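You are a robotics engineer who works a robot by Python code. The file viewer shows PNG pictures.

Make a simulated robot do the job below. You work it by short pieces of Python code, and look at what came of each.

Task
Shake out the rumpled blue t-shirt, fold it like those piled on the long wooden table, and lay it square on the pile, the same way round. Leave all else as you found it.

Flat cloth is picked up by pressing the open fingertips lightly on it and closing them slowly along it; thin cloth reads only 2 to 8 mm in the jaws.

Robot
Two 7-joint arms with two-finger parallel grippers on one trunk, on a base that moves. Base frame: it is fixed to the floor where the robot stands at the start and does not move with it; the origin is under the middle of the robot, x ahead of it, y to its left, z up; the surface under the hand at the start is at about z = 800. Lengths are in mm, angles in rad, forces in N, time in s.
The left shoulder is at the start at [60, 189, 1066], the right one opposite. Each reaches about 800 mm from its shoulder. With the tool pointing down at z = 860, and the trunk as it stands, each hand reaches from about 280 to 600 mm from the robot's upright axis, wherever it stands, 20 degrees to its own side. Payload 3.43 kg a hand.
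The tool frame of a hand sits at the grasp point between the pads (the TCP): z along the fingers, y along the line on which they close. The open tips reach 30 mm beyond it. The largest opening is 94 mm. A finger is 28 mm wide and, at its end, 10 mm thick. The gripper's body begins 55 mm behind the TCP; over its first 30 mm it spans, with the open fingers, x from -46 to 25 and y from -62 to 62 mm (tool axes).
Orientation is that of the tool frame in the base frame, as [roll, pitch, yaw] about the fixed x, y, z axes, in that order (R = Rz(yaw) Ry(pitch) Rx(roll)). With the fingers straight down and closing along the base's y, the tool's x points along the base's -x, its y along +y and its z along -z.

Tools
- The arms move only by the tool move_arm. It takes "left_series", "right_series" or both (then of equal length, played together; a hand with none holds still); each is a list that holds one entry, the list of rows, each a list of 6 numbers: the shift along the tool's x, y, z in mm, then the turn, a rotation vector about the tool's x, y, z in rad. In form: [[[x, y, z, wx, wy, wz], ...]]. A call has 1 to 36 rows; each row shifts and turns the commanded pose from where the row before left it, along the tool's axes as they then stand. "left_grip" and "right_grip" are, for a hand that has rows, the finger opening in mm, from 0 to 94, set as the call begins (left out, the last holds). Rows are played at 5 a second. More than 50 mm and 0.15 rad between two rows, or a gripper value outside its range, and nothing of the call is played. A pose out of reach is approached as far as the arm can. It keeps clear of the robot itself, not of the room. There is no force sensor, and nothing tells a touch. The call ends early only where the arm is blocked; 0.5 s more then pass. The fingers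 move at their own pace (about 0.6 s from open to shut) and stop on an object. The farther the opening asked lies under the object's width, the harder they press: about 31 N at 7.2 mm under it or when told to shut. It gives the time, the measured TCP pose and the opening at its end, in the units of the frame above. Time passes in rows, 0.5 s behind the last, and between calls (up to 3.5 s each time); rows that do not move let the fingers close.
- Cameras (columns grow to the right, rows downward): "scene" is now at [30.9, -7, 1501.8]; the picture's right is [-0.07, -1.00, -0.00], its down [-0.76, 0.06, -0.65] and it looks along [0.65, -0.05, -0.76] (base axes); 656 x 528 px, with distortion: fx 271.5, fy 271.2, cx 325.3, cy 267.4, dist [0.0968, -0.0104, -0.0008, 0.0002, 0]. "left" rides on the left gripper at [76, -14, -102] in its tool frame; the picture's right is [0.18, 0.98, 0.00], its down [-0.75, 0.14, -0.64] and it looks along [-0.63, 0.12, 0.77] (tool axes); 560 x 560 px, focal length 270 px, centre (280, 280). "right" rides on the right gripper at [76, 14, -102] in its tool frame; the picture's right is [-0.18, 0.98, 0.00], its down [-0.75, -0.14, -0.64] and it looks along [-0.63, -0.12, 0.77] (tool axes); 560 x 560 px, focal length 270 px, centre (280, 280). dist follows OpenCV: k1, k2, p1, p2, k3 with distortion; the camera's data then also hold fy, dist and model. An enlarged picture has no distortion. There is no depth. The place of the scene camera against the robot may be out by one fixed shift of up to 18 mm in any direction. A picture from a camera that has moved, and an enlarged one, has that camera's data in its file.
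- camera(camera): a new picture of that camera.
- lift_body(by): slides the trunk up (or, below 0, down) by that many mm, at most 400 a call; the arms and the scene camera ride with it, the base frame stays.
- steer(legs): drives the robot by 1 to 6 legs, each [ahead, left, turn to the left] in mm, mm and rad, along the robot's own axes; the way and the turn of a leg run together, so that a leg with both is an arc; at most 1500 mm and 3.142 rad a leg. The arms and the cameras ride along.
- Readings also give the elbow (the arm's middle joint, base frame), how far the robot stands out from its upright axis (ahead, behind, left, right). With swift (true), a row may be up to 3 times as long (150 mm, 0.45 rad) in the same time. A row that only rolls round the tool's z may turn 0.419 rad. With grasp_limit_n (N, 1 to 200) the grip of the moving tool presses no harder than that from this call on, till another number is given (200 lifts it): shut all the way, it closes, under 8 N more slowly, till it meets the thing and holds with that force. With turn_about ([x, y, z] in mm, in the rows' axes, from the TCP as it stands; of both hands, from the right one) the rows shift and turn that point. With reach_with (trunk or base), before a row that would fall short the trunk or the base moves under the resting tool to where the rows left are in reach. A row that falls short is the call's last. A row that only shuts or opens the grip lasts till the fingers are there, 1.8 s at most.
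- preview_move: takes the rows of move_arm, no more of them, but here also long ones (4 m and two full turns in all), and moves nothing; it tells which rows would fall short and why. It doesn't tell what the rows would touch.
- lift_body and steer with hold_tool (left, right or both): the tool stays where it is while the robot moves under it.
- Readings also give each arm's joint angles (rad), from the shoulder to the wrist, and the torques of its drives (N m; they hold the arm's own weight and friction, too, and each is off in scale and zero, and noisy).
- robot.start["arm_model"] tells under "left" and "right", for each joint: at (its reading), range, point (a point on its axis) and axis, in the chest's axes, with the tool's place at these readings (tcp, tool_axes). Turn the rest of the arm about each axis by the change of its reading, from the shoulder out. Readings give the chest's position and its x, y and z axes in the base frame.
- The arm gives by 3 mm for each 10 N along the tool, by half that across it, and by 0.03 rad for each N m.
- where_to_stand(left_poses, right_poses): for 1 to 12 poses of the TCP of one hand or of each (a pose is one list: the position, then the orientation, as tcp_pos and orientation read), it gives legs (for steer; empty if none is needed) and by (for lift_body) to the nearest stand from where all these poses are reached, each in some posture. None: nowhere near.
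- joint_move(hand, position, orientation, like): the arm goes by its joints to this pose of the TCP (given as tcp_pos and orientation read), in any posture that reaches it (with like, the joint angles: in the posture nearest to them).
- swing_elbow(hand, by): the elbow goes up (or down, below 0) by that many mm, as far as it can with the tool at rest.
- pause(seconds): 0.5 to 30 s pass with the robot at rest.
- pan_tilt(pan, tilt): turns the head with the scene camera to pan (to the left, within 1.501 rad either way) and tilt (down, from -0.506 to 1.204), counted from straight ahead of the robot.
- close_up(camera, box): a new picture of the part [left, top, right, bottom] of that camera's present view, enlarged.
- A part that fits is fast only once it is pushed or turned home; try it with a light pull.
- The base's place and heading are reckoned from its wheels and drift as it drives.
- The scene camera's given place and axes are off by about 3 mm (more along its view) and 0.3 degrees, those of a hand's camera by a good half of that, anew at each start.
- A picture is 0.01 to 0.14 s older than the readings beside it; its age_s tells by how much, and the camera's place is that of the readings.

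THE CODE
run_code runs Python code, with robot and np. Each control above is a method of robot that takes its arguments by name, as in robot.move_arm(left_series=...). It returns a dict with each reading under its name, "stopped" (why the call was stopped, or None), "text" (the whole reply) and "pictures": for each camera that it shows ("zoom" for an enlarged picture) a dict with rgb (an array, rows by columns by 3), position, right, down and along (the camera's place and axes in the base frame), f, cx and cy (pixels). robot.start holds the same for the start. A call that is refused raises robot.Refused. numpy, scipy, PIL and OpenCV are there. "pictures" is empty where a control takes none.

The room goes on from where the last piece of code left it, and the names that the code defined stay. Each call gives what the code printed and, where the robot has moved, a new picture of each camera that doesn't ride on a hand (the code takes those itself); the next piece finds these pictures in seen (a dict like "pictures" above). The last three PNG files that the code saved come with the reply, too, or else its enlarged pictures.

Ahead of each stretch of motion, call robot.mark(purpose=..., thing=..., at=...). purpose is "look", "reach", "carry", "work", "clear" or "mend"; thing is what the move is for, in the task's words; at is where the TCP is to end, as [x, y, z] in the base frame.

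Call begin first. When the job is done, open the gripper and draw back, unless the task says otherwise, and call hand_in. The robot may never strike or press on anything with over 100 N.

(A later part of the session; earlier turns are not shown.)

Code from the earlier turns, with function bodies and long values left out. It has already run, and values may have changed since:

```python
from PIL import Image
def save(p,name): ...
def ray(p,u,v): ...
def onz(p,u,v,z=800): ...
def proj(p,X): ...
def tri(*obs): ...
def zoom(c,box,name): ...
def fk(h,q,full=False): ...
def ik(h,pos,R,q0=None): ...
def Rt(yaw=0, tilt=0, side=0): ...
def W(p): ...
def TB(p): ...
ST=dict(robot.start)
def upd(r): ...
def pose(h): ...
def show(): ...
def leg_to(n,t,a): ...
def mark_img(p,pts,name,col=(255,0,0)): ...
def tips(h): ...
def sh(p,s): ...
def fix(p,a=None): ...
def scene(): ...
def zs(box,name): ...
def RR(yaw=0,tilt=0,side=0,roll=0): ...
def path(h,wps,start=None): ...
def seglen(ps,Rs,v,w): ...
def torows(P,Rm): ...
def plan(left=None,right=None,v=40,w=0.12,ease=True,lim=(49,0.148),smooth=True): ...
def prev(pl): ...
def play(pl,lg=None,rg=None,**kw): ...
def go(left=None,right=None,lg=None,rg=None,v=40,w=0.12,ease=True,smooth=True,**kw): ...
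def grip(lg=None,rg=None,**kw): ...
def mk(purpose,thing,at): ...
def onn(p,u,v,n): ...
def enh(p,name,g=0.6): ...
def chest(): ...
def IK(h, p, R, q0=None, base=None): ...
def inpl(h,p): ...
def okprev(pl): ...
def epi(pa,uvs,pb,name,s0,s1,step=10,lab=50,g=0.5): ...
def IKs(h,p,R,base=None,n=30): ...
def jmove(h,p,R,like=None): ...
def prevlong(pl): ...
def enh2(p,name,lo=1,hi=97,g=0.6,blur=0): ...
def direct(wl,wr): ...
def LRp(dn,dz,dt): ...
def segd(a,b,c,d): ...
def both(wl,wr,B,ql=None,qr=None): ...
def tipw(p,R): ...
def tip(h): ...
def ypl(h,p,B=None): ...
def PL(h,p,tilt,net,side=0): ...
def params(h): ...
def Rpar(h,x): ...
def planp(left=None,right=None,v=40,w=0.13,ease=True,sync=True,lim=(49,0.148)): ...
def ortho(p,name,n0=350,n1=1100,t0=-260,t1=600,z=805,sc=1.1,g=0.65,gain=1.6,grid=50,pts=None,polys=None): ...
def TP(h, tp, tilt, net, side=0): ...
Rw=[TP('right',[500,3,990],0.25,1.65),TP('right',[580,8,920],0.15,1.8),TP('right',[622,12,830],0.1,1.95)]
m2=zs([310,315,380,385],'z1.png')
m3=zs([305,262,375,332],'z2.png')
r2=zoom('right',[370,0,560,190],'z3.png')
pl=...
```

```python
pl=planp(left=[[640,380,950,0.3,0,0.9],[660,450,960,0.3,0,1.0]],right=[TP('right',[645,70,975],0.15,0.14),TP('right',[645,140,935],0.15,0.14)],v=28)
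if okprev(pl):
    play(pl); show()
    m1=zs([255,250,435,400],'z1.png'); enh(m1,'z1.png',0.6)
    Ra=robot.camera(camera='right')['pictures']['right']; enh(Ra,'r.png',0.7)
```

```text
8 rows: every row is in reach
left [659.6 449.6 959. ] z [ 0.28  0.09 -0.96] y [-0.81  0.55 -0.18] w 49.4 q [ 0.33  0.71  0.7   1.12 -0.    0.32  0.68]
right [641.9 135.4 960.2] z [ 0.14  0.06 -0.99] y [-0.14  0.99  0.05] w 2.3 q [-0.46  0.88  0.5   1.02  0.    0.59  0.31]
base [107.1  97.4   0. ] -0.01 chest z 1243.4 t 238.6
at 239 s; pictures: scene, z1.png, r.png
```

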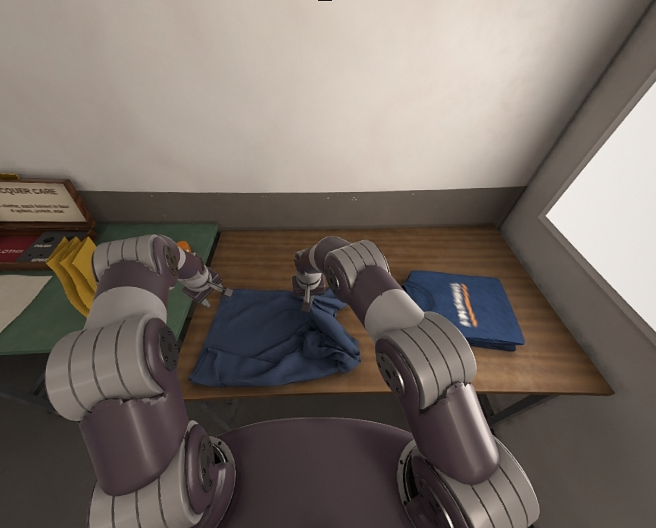

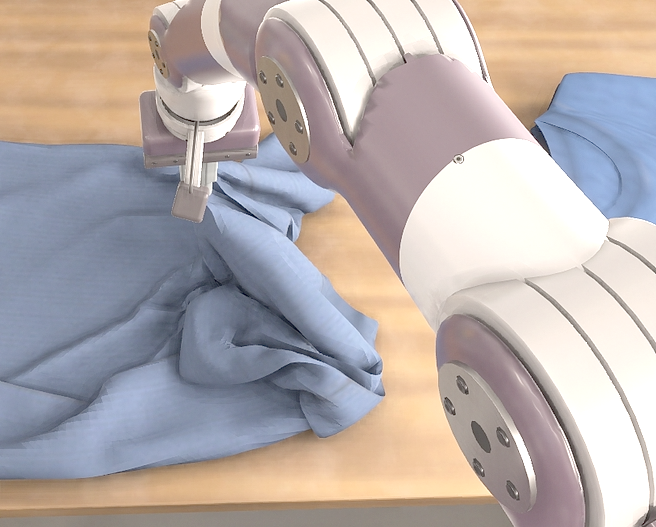

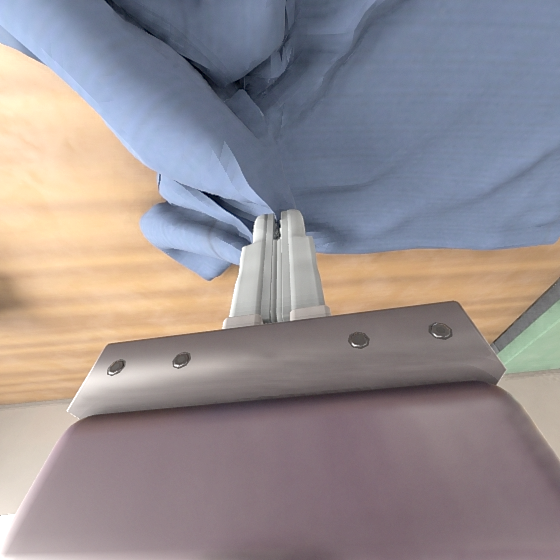

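```python
r2=zoom('right',[110,120,290,300],'z2.png'); enh2(r2,'z2.png',0.5,70,0.9)
m2=zs([295,280,375,385],'z1.png'); enh2(m2,'z1.png',0.5,60,0.9)
```

```text
at 239 s; pictures: z2.png, z1.png
```

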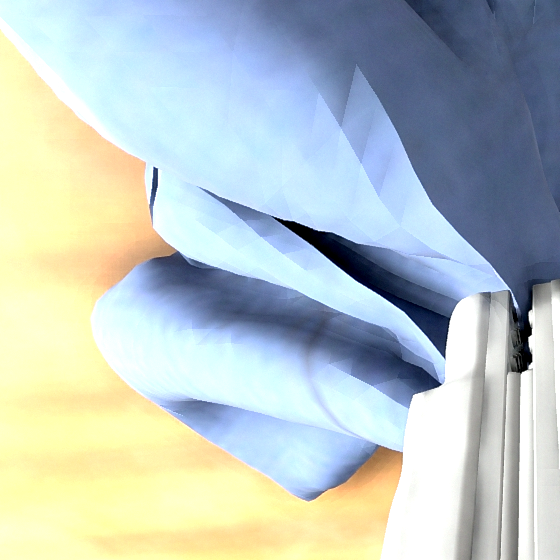

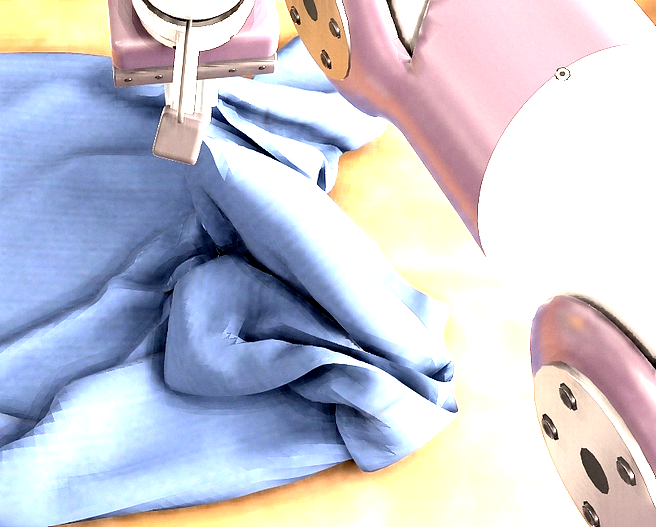

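```python
X,e=tri((r2,155,230),(m2,338,158)); print(TB(X),e); X,e=tri((r2,148,172),(m2,330,192)); print(TB(X),e); print(TB(onz(m2,447,305,806)))
pl=planp(right=[TP('right',[648,175,895],0.15,0.14),TP('right',[650,200,845],0.15,0.14)],v=25)
if okprev(pl):
    play(pl); grip(rg=30)
    pl=planp(right=[[645,190,930,0.15,0,0.14],[600,-20,985,0.1,0,0.1],[570,-130,975,0.05,0,0.0]],v=42)
    if okprev(pl): play(pl,rg=50); show()
    m1=zs([245,265,405,395],'z1.png'); enh(m1,'z1.png',0.6); O=ortho(m1,'o.png',400,900,-200,350,sc=1.7)
    Ra=robot.camera(camera='right')['pictures']['right']; enh(Ra,'r.png',0.7)
```

```text
[672.638  37.33  826.858] [3.4, 3.4]
[652.054  42.625 823.727] [1.5, 1.5]
[572.028 -34.632 806.   ]
6 rows: every row is in reach
11 rows: every row is in reach
left [660.6 448.1 959.9] z [ 0.28  0.09 -0.96] y [-0.81  0.55 -0.18] w 49.4 q [ 0.33  0.71  0.69  1.11 -0.    0.33  0.68]
right [ 568.1 -129.9  976.1] z [ 0.05 -0.   -1.  ] y [ 0.01  1.   -0.  ] w 50.3 q [ 0.09  0.5   0.71  1.46  0.    0.42 -0.1 ]
base [107.   97.4   0. ] -0.01 chest z 1241.8 t 243.7
at 244 s; pictures: scene, z1.png, o.png, r.png
```

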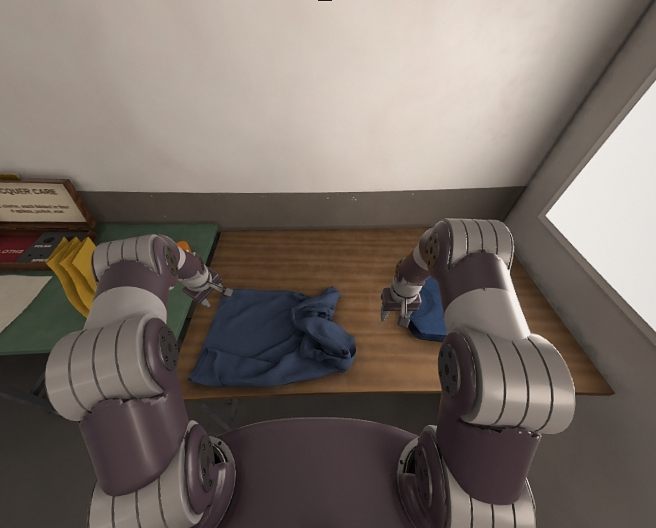

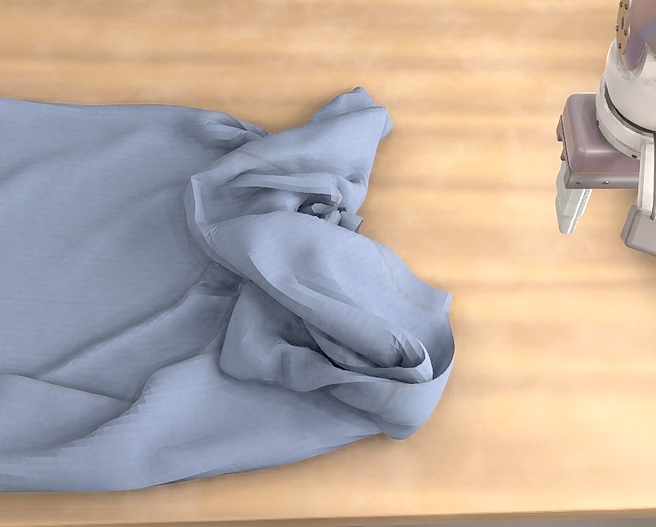

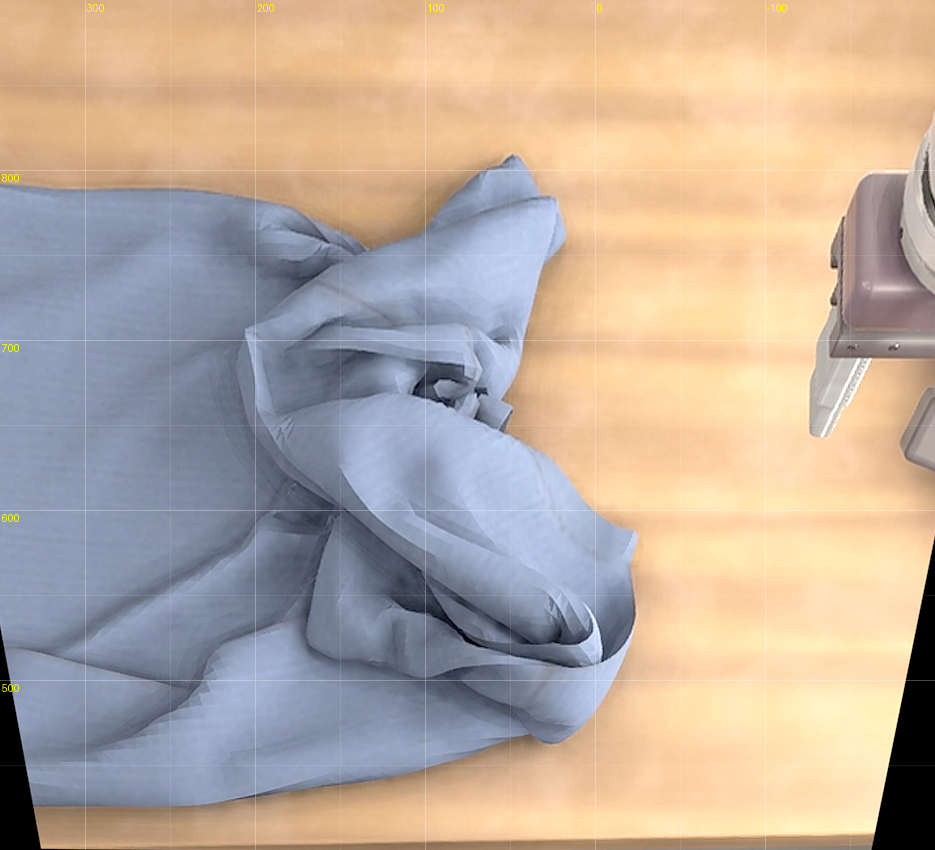

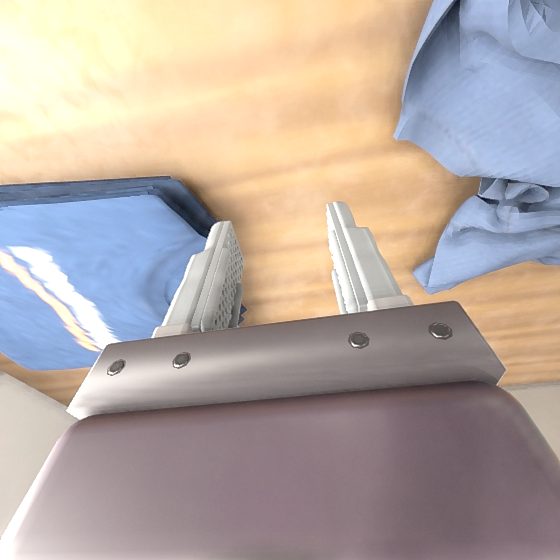

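```python
r2=zoom('right',[380,40,560,220],'z2.png'); enh2(r2,'z2.png',0.5,70,0.9)
m2=zs([305,300,365,360],'z1.png'); enh2(m2,'z1.png',0.5,60,0.9)
X,e=tri((Ra,394,137),(m1,451,293)); print(TB(X),e)
X,e=tri((Ra,458,174),(m1,388,249)); print(TB(X),e)
```

```text
[577.325 -24.328 816.477] [3.2, 3.2]
[612.685  28.824 832.29 ] [1.1, 1.1]
at 244 s; pictures: z2.png, z1.png
```

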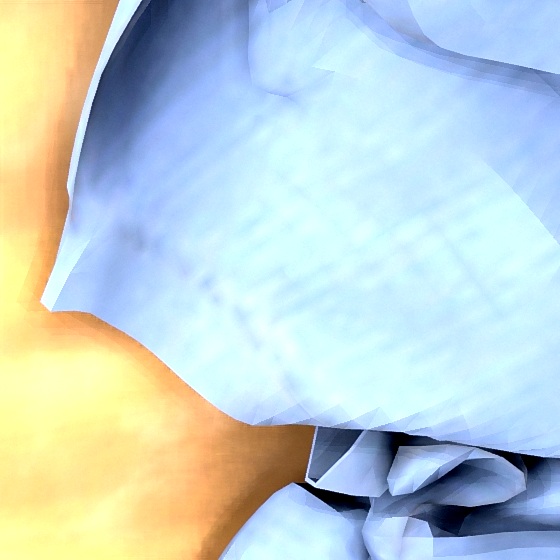

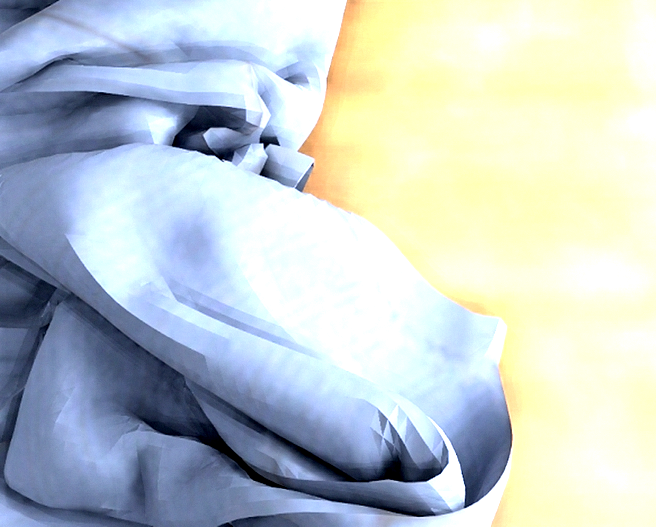

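```python
pl=planp(right=[TP('right',[585,-20,890],0.05,0.7),TP('right',[589,8,850],0.05,0.95),TP('right',[589,8,808],0.05,0.95)],v=32)
if okprev(pl):
    mk('mend','pull out the collar of the blue t-shirt',[589,8,835])
    play(pl,rg=50); 
    grip(rg=0,grasp_limit_n=28); print(ST['right_width'])
    pl=planp(right=[TP('right',[575,-20,850],0.05,0.7),TP('right',[545,-90,865],0.05,0.3),TP('right',[528,-145,840],0.05,0.0,0.3)],v=25)
    mk('mend','pull out the collar of the blue t-shirt',[528,-150,865])
    play(pl,rg=0,grasp_limit_n=200); show()
    m1=zs([175,265,425,400],'z1.png'); enh(m1,'z1.png',0.6); O=ortho(m1,'o.png',380,950,-230,570,sc=1.2)
    Ra=robot.camera(camera='right')['pictures']['right']; enh(Ra,'r.png',0.7)
```

```text
11 rows: every row is in reach
1.6
left [660.4 448.  959.7] z [ 0.28  0.09 -0.96] y [-0.81  0.55 -0.18] w 49.4 q [ 0.33  0.71  0.69  1.11 -0.    0.33  0.68]
right [ 522.8 -154.9  864.8] z [ 0.1   0.28 -0.95] y [-0.02  0.96  0.28] w 1.6 q [ 0.34  0.61  1.14  1.09  0.83  0.43 -1.14]
base [107.1  97.4   0. ] -0.01 chest z 1242.5 t 249.8
at 250 s; pictures: scene, z1.png, o.png, r.png
```

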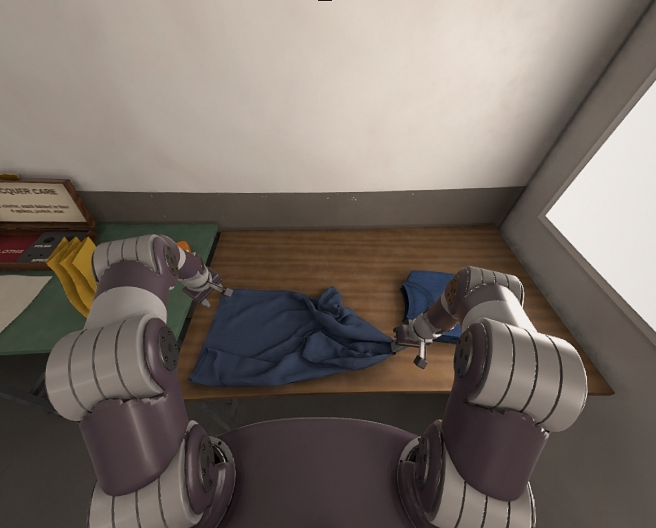

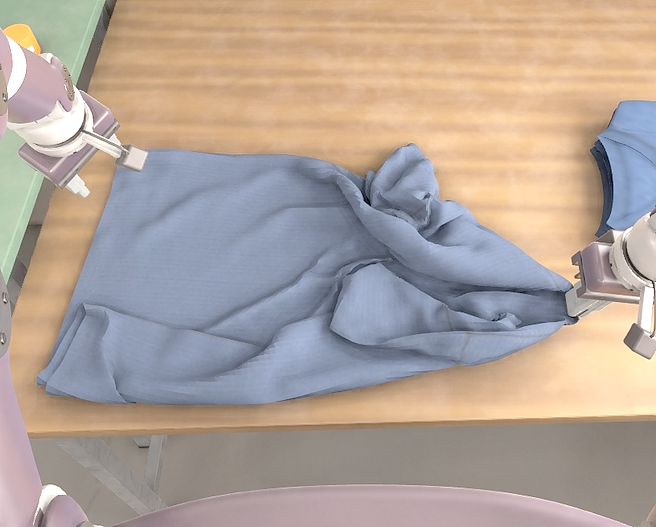

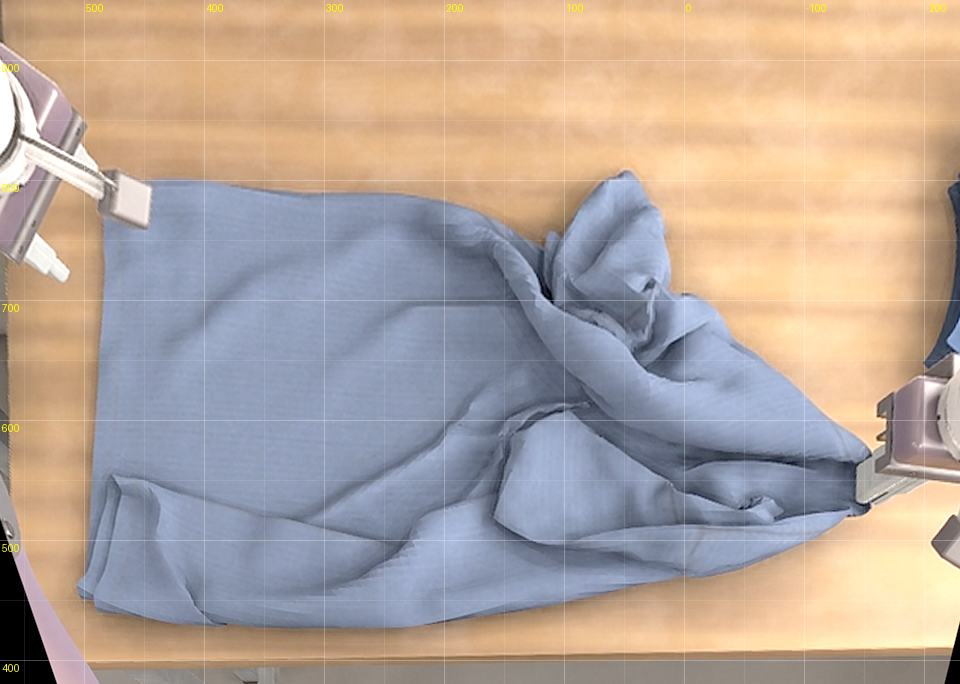

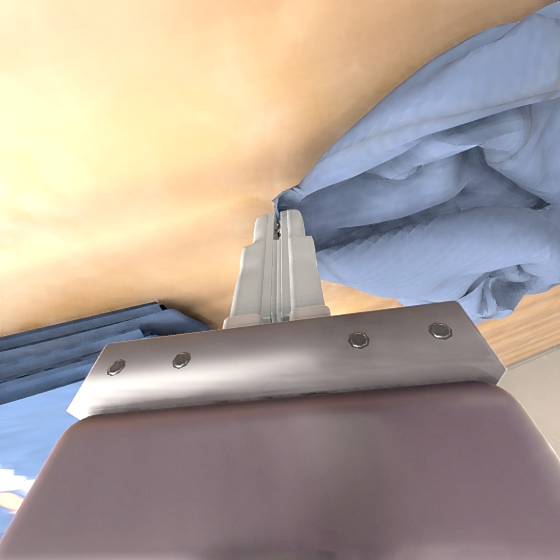

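```python
r2=zoom('right',[255,20,555,320],'z2.png'); enh2(r2,'z2.png',0.5,70,0.9)
m2=zs([330,320,410,380],'z1.png'); enh2(m2,'z1.png',0.5,60,0.9)
m3=zs([180,340,250,396],'z3.png'); enh2(m3,'z3.png',0.5,60,0.9)
```

```text
at 250 s; pictures: z2.png, z1.png, z3.png
```

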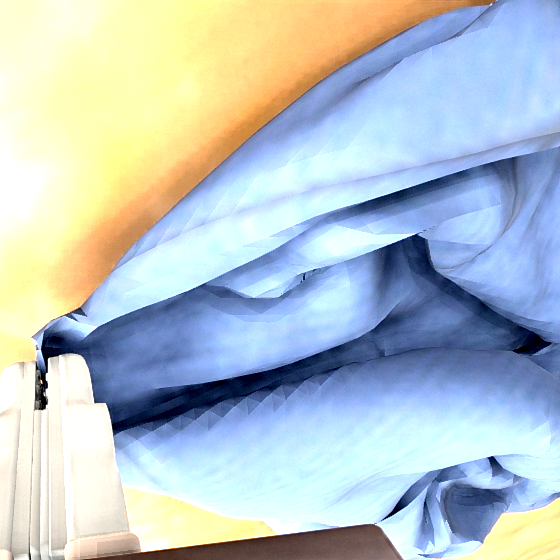

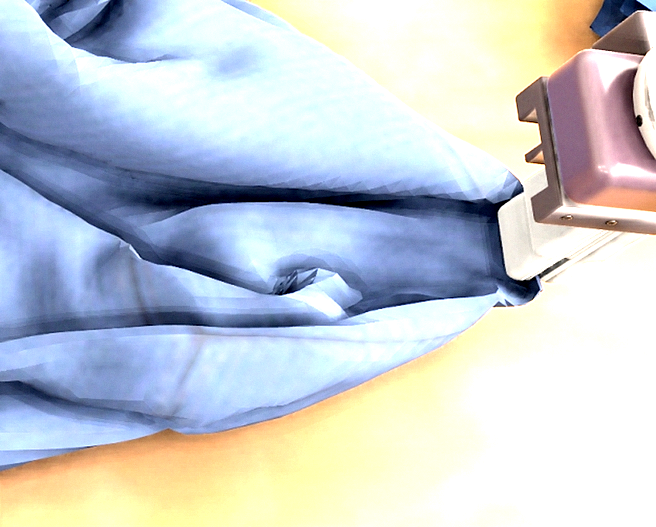

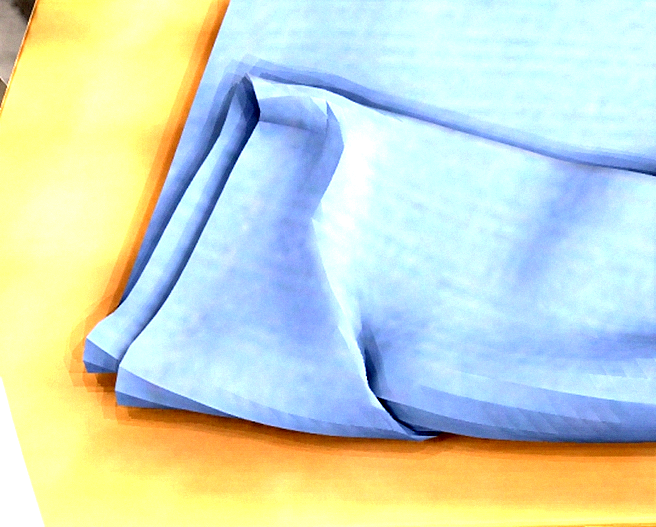

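```python
play(planp(right=[TP('right',[526,-146,815],0.05,0.0,0.25)],v=20)); grip(rg=25)
mk('reach','near fold line of the blue t-shirt, at shoulder and hem',[500,-80,920])
pl=planp(right=[[522,-155,900,0.05,0.15,0.2],[500,-85,935,0,0,1.45]],left=[[600,460,965,0.2,0,1.2],[470,475,930,0,0,1.57]],v=40,w=0.145)
if okprev(pl):
    play(pl,rg=40,lg=80); show()
    Ra=robot.camera(camera='right')['pictures']['right']; La=robot.camera(camera='left')['pictures']['left']; enh(La,'l.png',0.7)
    r2=zoom('right',[170,90,400,320],'z2.png'); enh2(r2,'z2.png',0.5,70,0.9)
    m2=zs([330,320,410,380],'z1.png'); enh2(m2,'z1.png',0.5,60,0.9)
```

```text
12 rows: every row is in reach
left [469.8 476.9 928. ] z [ 0.01  0.   -1.  ] y [-1.   -0.   -0.01] w 79.7 q [0.58 0.49 0.88 1.48 0.02 0.3  0.98]
right [498.4 -83.1 936.7] z [-0.    0.01 -1.  ] y [-0.99  0.12  0.  ] w 40.1 q [-0.02  0.36  1.    1.49  0.02  0.3  -1.45]
base [107.1  97.4   0. ] -0.01 chest z 1242.7 t 254.8
at 255 s; pictures: scene, l.png, z2.png, z1.png
```

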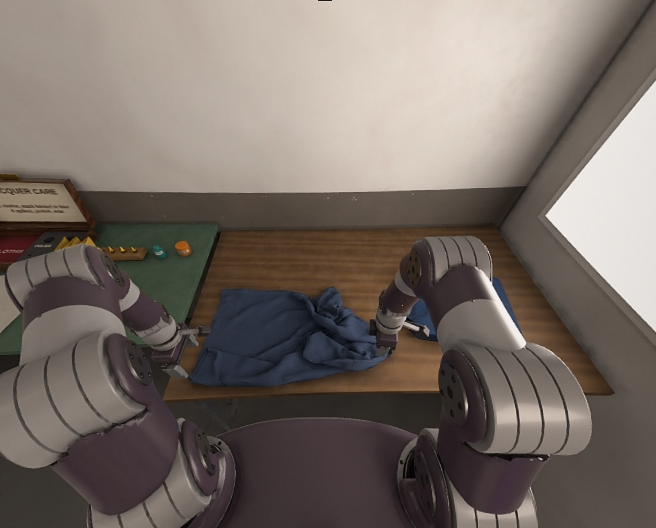

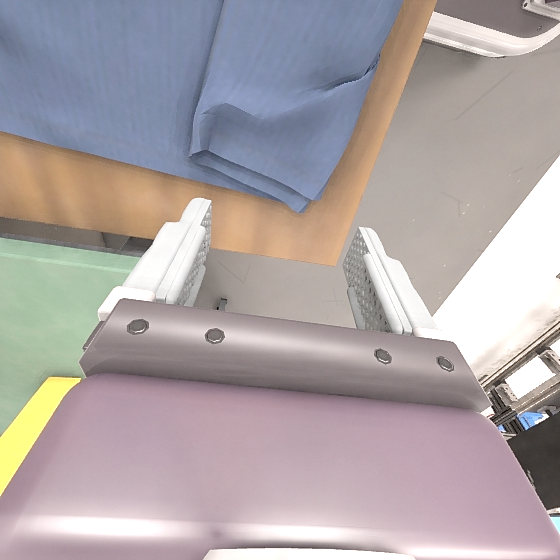

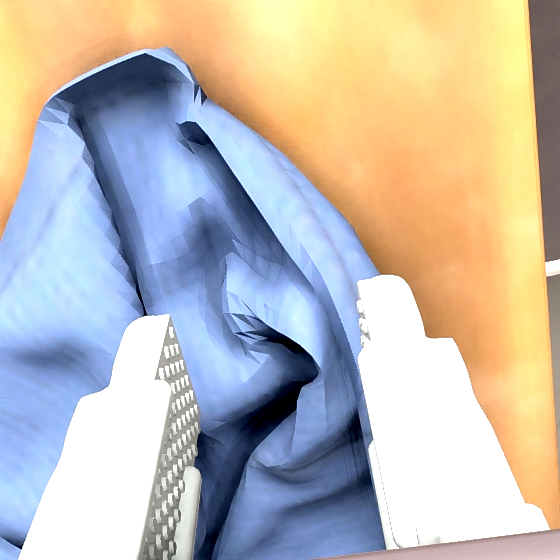

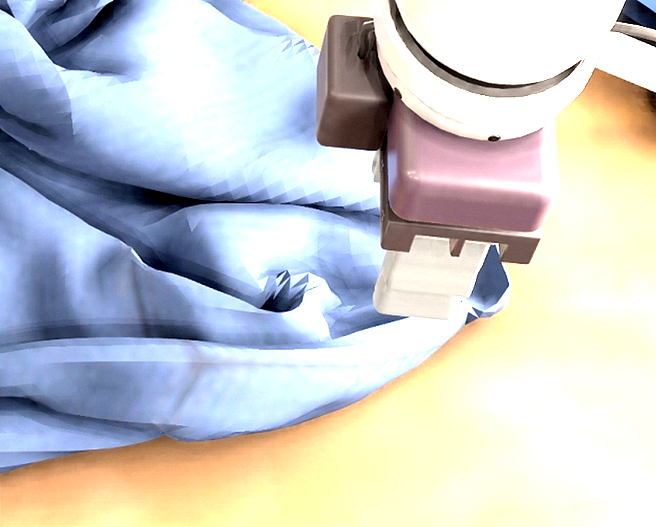

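```python
def curve_match(pa,uv,pb,poly,z0=800,z1=870):
    poly=np.array(poly,float); best=None
    S=np.concatenate([np.linspace(poly[i],poly[i+1],60) for i in range(len(poly)-1)])
    for z in np.arange(z0,z1,0.5):
        X=onz(pa,*uv,z); e=np.linalg.norm(S-proj(pb,X)[0],axis=1).min()
        if best is None or e<best[0]: best=(round(e,1),TB(X).round(1))
    return best
edge=[(197,122),(240,180),(285,248),(320,295),(345,345),(358,400)]
for uv in[(440,318),(400,328),(360,338),(330,345),(270,342),(205,338)]: print(uv,curve_match(m2,uv,r2,edge))
print(TB(tri((r2,165,50),(m2,507,308))[0]),tri((r2,165,50),(m2,507,308))[1],TB(tri((r2,200,97),(m2,467,318))[0]))
for uv in[(300,213),(316,198),(190,160),(378,62),(400,10)]: print(uv,TB(onz(La,*uv,812)).round())
```

```text
(440, 318) (np.float64(0.2), array([ 502.4, -106.9,  832.5]))
(400, 328) (np.float64(0.2), array([495.5, -89.3, 839.5]))
(360, 338) (np.float64(0.1), array([488.1, -71.7, 848. ]))
(330, 345) (np.float64(0.2), array([484.2, -59.4, 851. ]))
(270, 342) (np.float64(0.5), array([482.1, -35.5, 859.5]))
(205, 338) (np.float64(23.8), array([491. , -13.1, 842.5]))
[ 510.131 -136.559  822.64 ] [0.3, 0.3] [ 506.505 -121.399  819.399]
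(300, 213) [447. 502. 812.]
(316, 198) [437. 486. 812.]
(190, 160) [540. 475. 812.]
(378, 62) [422. 393. 812.]
(400, 10) [419. 369. 812.]
at 255 s; pictures: none, as the robot has not moved
```

```python
pl=planp(right=[[483,-69,895,0,0,1.9],[482,-69,861,0,0,1.9]],left=[[458,468,880,0,0,1.57],[458,468,831,0,0,1.57]],v=25,w=0.14)
if okprev(pl):
    play(pl,rg=30,lg=66); show()
    r2=zoom('right',[190,140,370,320],'z2.png'); enh2(r2,'z2.png',0.5,70,0.9)
    l2=zoom('left',[180,120,380,320],'z1.png'); enh2(l2,'z1.png',0.5,80,0.9)
```

```text
9 rows: every row is in reach
left [458.3 467.2 834. ] z [ 0.01 -0.   -1.  ] y [-1.    0.01 -0.01] w 65.0 q [0.58 0.77 0.92 1.3  0.03 0.14 0.97]
right [482.5 -71.5 859.8] z [ 0. -0. -1.] y [-0.95 -0.32 -0.  ] w 30.0 q [-0.07  0.58  1.07  1.35 -0.01  0.14 -1.83]
base [107.   97.4   0. ] -0.01 chest z 1243.9 t 257.5
at 258 s; pictures: scene, z2.png, z1.png
```

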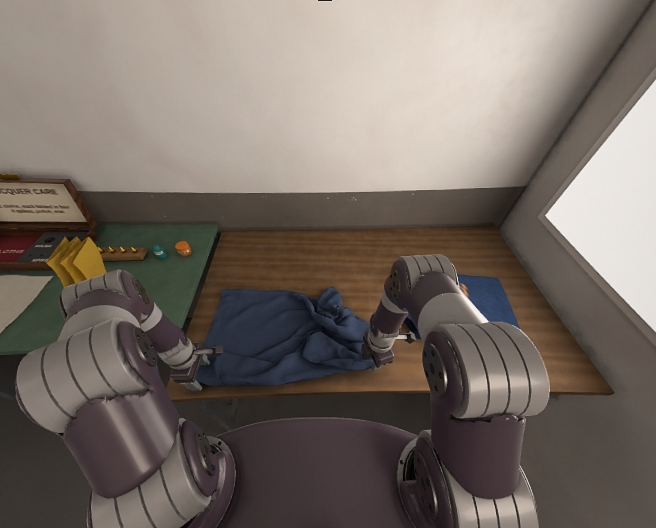

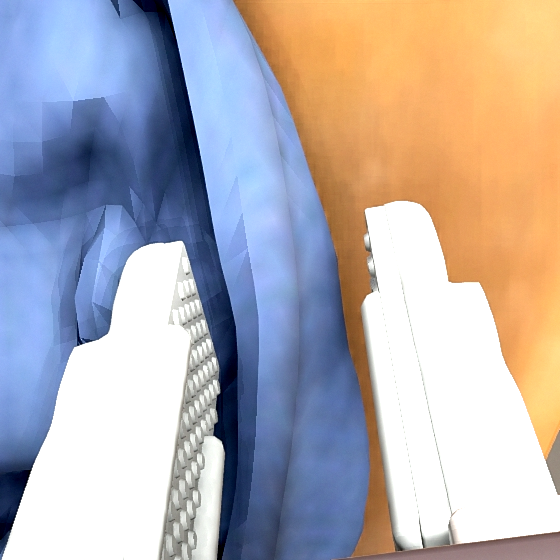

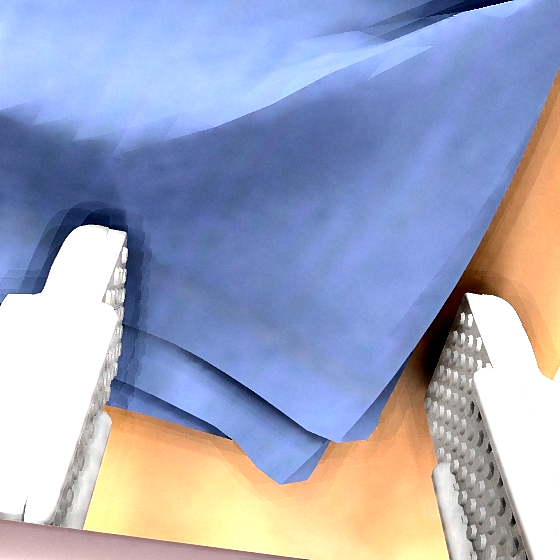

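```python
grip(lg=0,rg=0,grasp_limit_n=28); print(ST['left_width'],ST['right_width'])
mk('work','hang the blue t-shirt from its near fold line',[490,470,950])
pl=planp(right=[[490,-75,950,0,0,1.75]],left=[[480,470,950,0,0,1.57]],v=30,w=0.14)
play(pl,lg=0,rg=0,grasp_limit_n=200); show()
r2=zoom('right',[150,60,410,320],'z2.png'); enh2(r2,'z2.png',0.5,70,0.9)
l2=zoom('left',[160,80,420,340],'z1.png'); enh2(l2,'z1.png',0.5,80,0.9)
m1=zs([165,275,425,405],'z3.png'); enh(m1,'z3.png',0.6)
```

```text
7.0 2.5
left [480.2 470.  946.3] z [-0.01  0.   -1.  ] y [-1.    0.    0.01] w 6.1 q [ 0.55  0.45  0.83  1.5  -0.01  0.36  1.04]
right [491.4 -77.5 949.5] z [-0. -0. -1.] y [-0.98 -0.18  0.  ] w 2.5 q [-0.06  0.28  1.    1.54 -0.01  0.32 -1.7 ]
base [107.1  97.4   0. ] -0.01 chest z 1237.8 t 264.2
at 265 s; pictures: scene, z2.png, z1.png, z3.png
```

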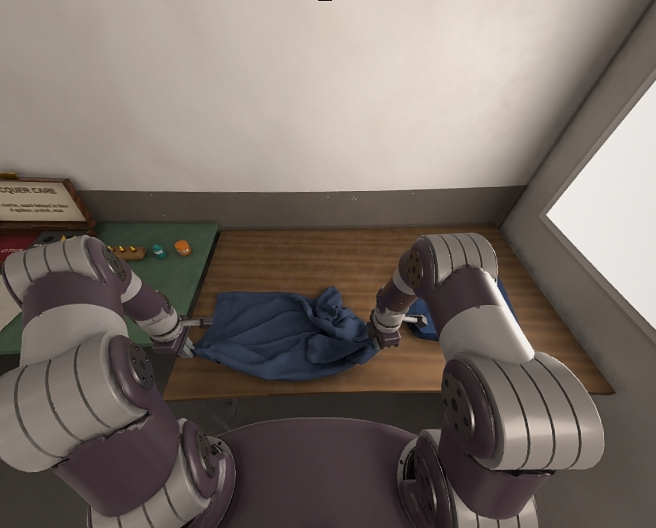

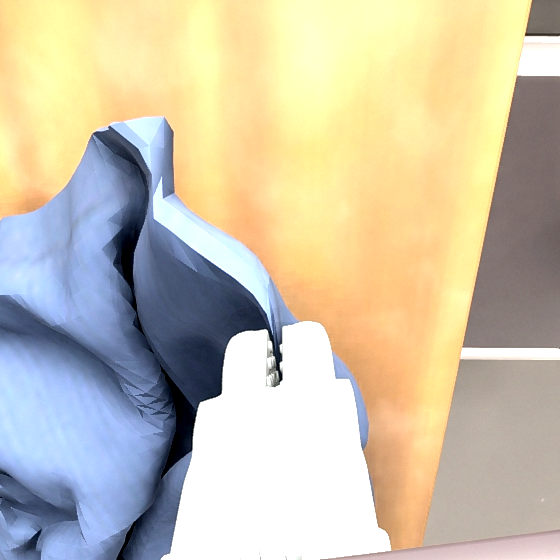

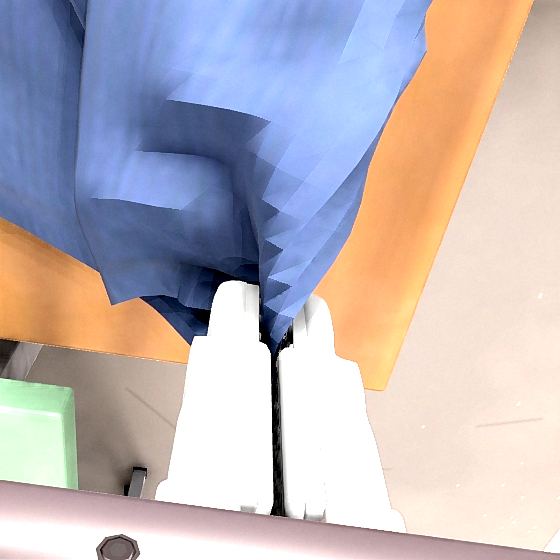

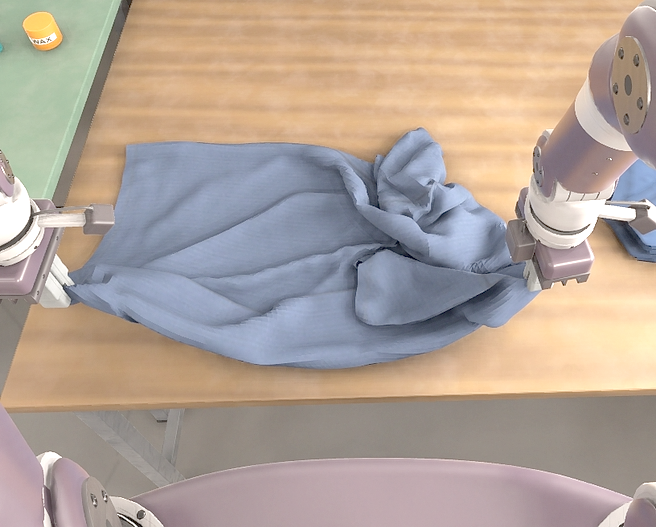

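```python
Lw=[TP('left',[540,478,1080],0.2,1.57),TP('left',[620,487,1230],0.5,1.57),TP('left',[700,490,1350],0.8,1.57)]
Rw=[TP('right',[540,-82,1080],0.2,1.65),TP('right',[620,-88,1230],0.5,1.57),TP('right',[700,-90,1350],0.8,1.57)]
pl=planp(left=Lw,right=Rw,v=40,w=0.14)
if okprev(pl):
    mk('work','hang the blue t-shirt from its near fold line',[780,490,1370])
    play(pl); upd(robot.steer(legs=[[100,0,0]])); show(); print(tip('left'),tip('right'))
```

```text
13 rows: every row is in reach
left [ 788.6  485.4 1367.4] z [ 0.67  0.25 -0.7 ] y [-0.74  0.1  -0.67] w 5.6 q [0.38 0.1  0.44 1.19 0.01 0.61 1.19]
right [ 781.6  -88.9 1366.6] z [ 0.71  0.   -0.7 ] y [-0.7   0.   -0.71] w 2.5 q [-0.02 -0.04  0.47  1.35  0.    0.56 -1.57]
base [209.2  98.1   0. ] -0.013 chest z 1243.8 t 269.5
[ 805.231  491.732 1349.851] [ 799.471  -88.815 1349.121]
at 270 s; pictures: scene
```

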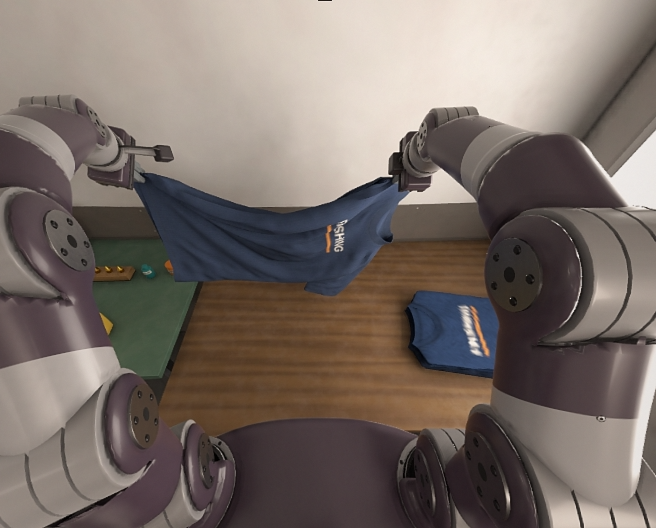

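```python
m1=zs([130,110,450,350],'z1.png'); enh(m1,'z1.png',0.55)
La=robot.camera(camera='left')['pictures']['left']; enh(La,'l.png',0.6)
Ra=robot.camera(camera='right')['pictures']['right']; enh(Ra,'r.png',0.6)
```

```text
at 272 s; pictures: z1.png, l.png, r.png
```

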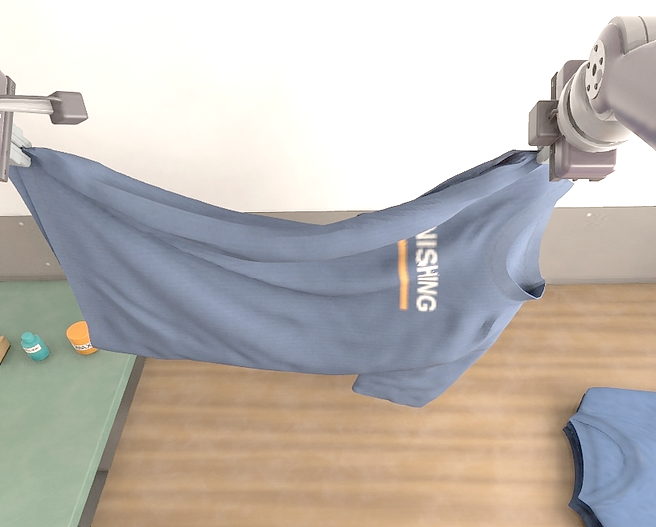

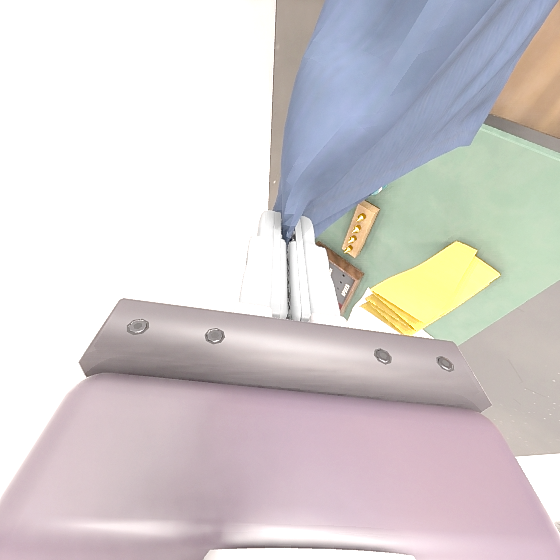

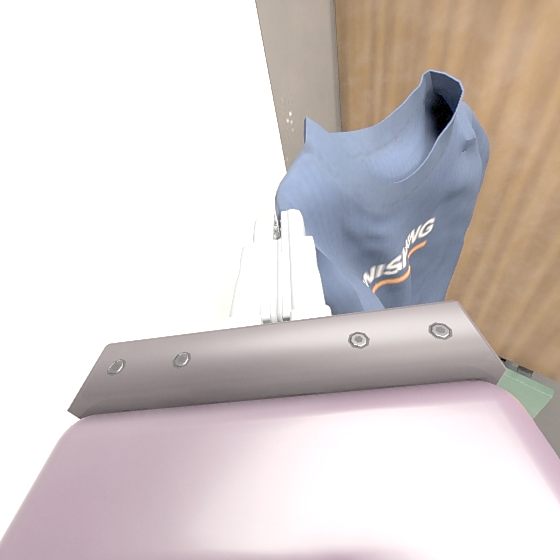

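```python
pl=planp(left=[TP('left',[805,514,1350],0.8,1.57)],right=[TP('right',[805,-98,1350],0.8,1.57)],v=10)
play(pl); print(tip('left'),tip('right'),ST['left_width'],ST['right_width'])
m1=zs([130,110,450,350],'z1.png'); enh(m1,'z1.png',0.55)
Ra=robot.camera(camera='right')['pictures']['right']; enh(Ra,'r.png',0.6)
```

```text
[ 799.529  511.143 1350.997] [ 799.121  -98.485 1351.983] 5.6 2.5
at 275 s; pictures: scene, z1.png, r.png
```

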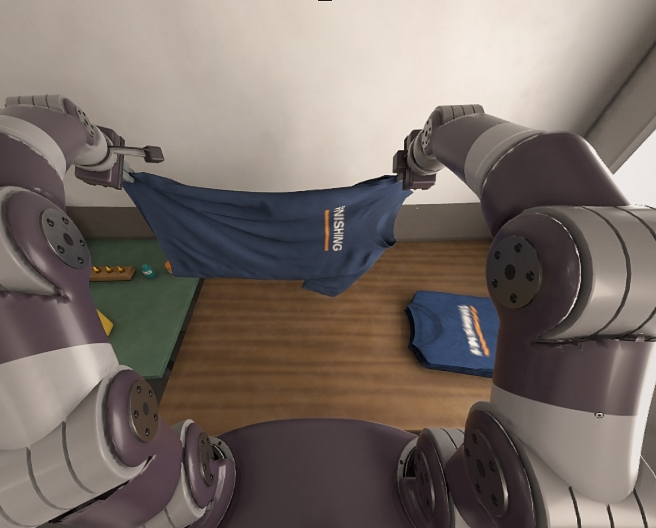

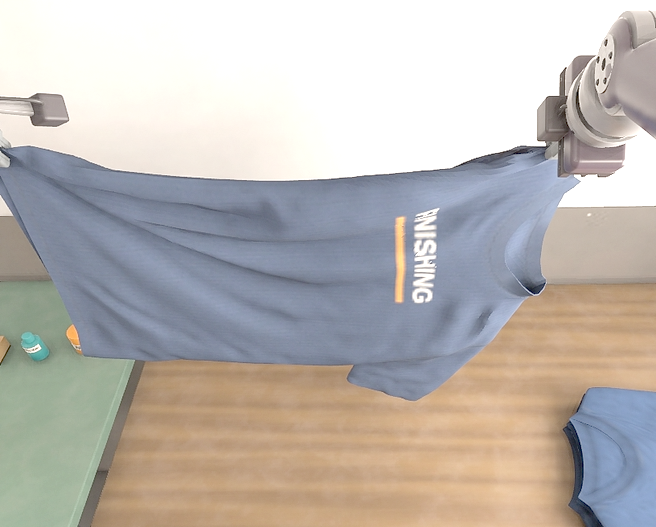

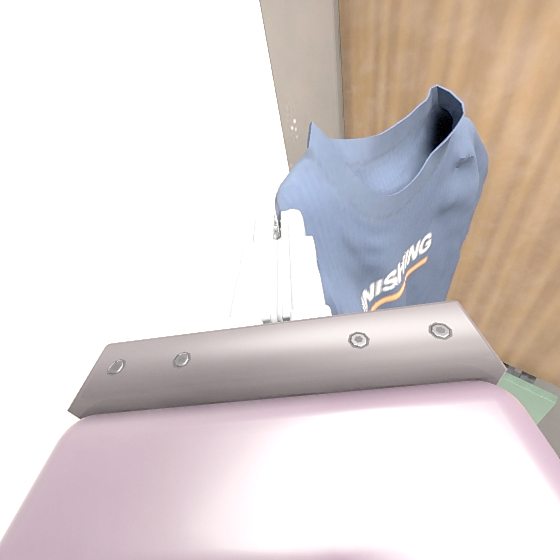

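```python
seq=[(890,1335,1.0),(945,1285,1.05),(925,1235,1.0),(820,1135,0.75),(680,1000,0.45),(560,885,0.3),(495,840,0.25),(450,828,0.25)]
Lw=[TP('left',[n,518,z_],tl_,1.57) for n,z_,tl_ in seq]; Rw=[TP('right',[n,-100,z_],tl_,1.57) for n,z_,tl_ in seq]
pl=planp(left=Lw,right=Rw,v=30,w=0.14)
if okprev(pl):
    mk('work','fold the near side of the blue t-shirt and lay it face down',Lw[-1][:3])
    play(pl); show()
    m1=zs([150,260,430,430],'z1.png'); enh(m1,'z1.png',0.6); O=ortho(m1,'o.png',380,1020,-250,580,sc=1.15)
```

```text
29 rows: right hand would fall short: row 29 (row 29: the arm would meet the robot's body; short by 14.0 mm and 0.0 rad; the last pose is in reach with the trunk moved by 50.0 mm; with reach_with the robot looks for a place from which the rows are in reach)
at 275 s; pictures: scene
```

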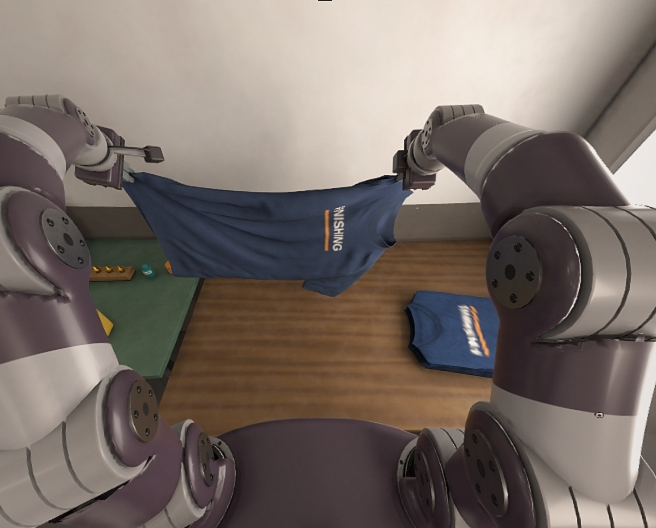

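```python
seq=[(890,1335,1.0),(945,1285,1.05),(925,1235,1.0),(820,1135,0.75),(680,1000,0.45),(565,890,0.25),(505,842,0.15),(465,826,0.1)]
Lw=[TP('left',[n,518,z_],tl_,1.57) for n,z_,tl_ in seq]; Rw=[TP('right',[n,-100,z_],tl_,1.57) for n,z_,tl_ in seq]
pl=planp(left=Lw,right=Rw,v=30,w=0.14)
if okprev(pl):
    mk('work','fold the near side of the blue t-shirt and lay it face down',Lw[-1][:3])
    play(pl); show()
    m1=zs([150,260,430,430],'z1.png'); enh(m1,'z1.png',0.6); O=ortho(m1,'o.png',380,1020,-250,580,sc=1.15)
```

```text
29 rows: every row is in reach
left [466.  519.5 853.1] z [ 0.06  0.08 -0.99] y [-1.    0.   -0.06] w 5.4 q [ 0.89  0.65  0.98  1.54 -0.01 -0.13  0.7 ]
right [ 460.3 -101.4  854.9] z [ 0.1  -0.01 -1.  ] y [-1.   0.  -0.1] w 2.4 q [ 0.04  0.42  1.34  1.66  0.   -0.38 -1.62]
base [209.   98.1   0. ] -0.013 chest z 1246.5 t 281.6
at 282 s; pictures: scene, z1.png, o.png
```

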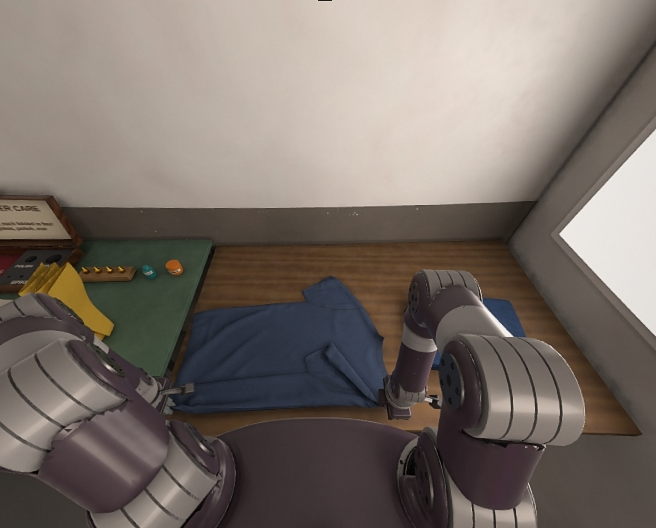

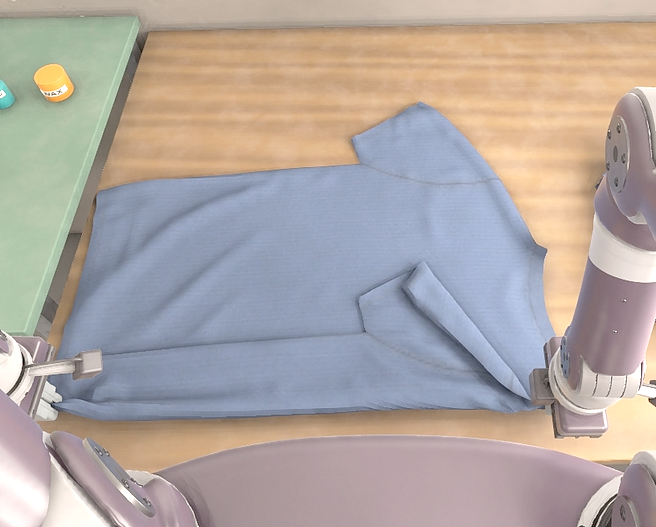

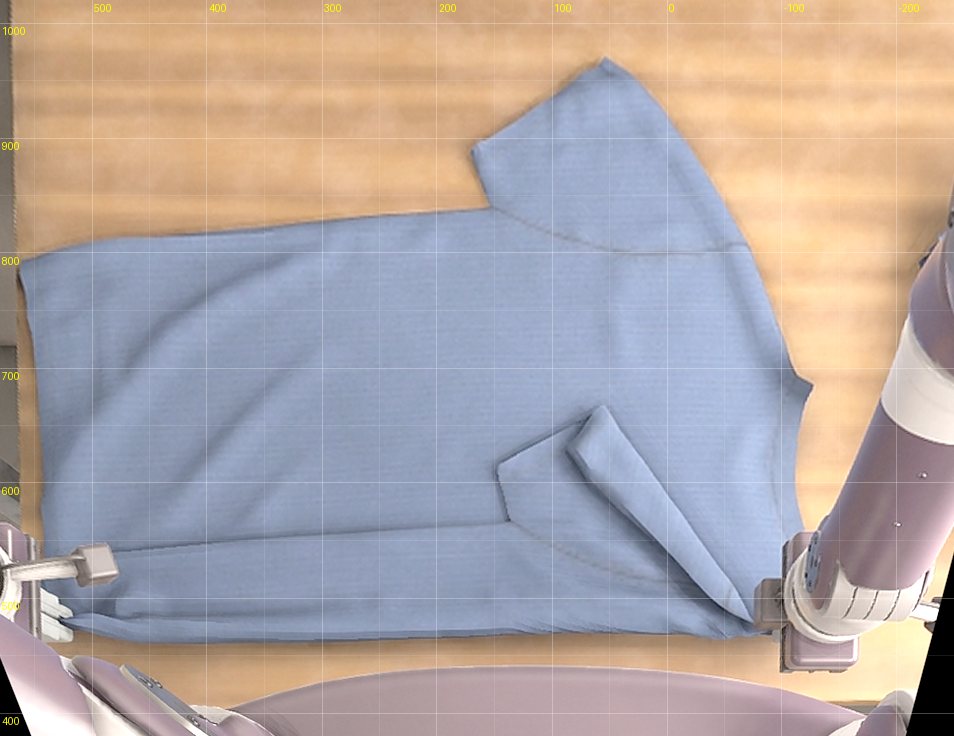

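```python
play(planp(left=[TP('left',[462,518,818],0.1,1.57)],right=[TP('right',[462,-100,816],0.1,1.57)],v=20)); grip(lg=24,rg=20)
mk('reach','far hem corner and far cuff of the blue t-shirt',[930,65,930])
pl=planp(left=[[463,517,905,0.05,0,1.57],[620,440,975,0.05,0,1.57],[735,410,975,0.0,0,1.57]],right=[[460,-100,905,0.1,0,1.5],[650,-70,975,0.3,0,0.9],[835,-50,975,0.55,0,0.45]],v=42,w=0.14)
if okprev(pl):
    play(pl,lg=40,rg=30)
    upd(robot.steer(legs=[leg_to(265,200,0)])); show()
    m1=zs([170,270,450,440],'z1.png'); enh(m1,'z1.png',0.6); O=ortho(m1,'o.png',380,1020,-250,580,sc=1.15)
    La=robot.camera(camera='left')['pictures']['left']; enh(La,'l.png',0.7)
    Ra=robot.camera(camera='right')['pictures']['right']; enh(Ra,'r.png',0.7)
    Image.fromarray(np.hstack([np.array(Image.open('l.png')),np.array(Image.open('r.png'))])).save('lr.png')
    enh(m1,'z1.png',0.6); O=ortho(m1,'o.png',380,1020,-250,580,sc=1.15)
```

```text
13 rows: every row is in reach
left [786.5 519.7 974.9] z [-0. -0. -1.] y [-1.   -0.01  0.  ] w 39.5 q [0.27 0.79 0.48 1.16 0.   0.7  1.3 ]
right [893.   63.6 976. ] z [ 0.53  0.05 -0.85] y [-0.39  0.9  -0.2 ] w 30.2 q [-0.09  0.76  0.63  1.12 -0.02  0.07 -0.35]
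base [265.2 202.7   0. ] 0.002 chest z 1238.5 t 288.3
at 288 s; pictures: scene, lr.png, z1.png, o.png
```

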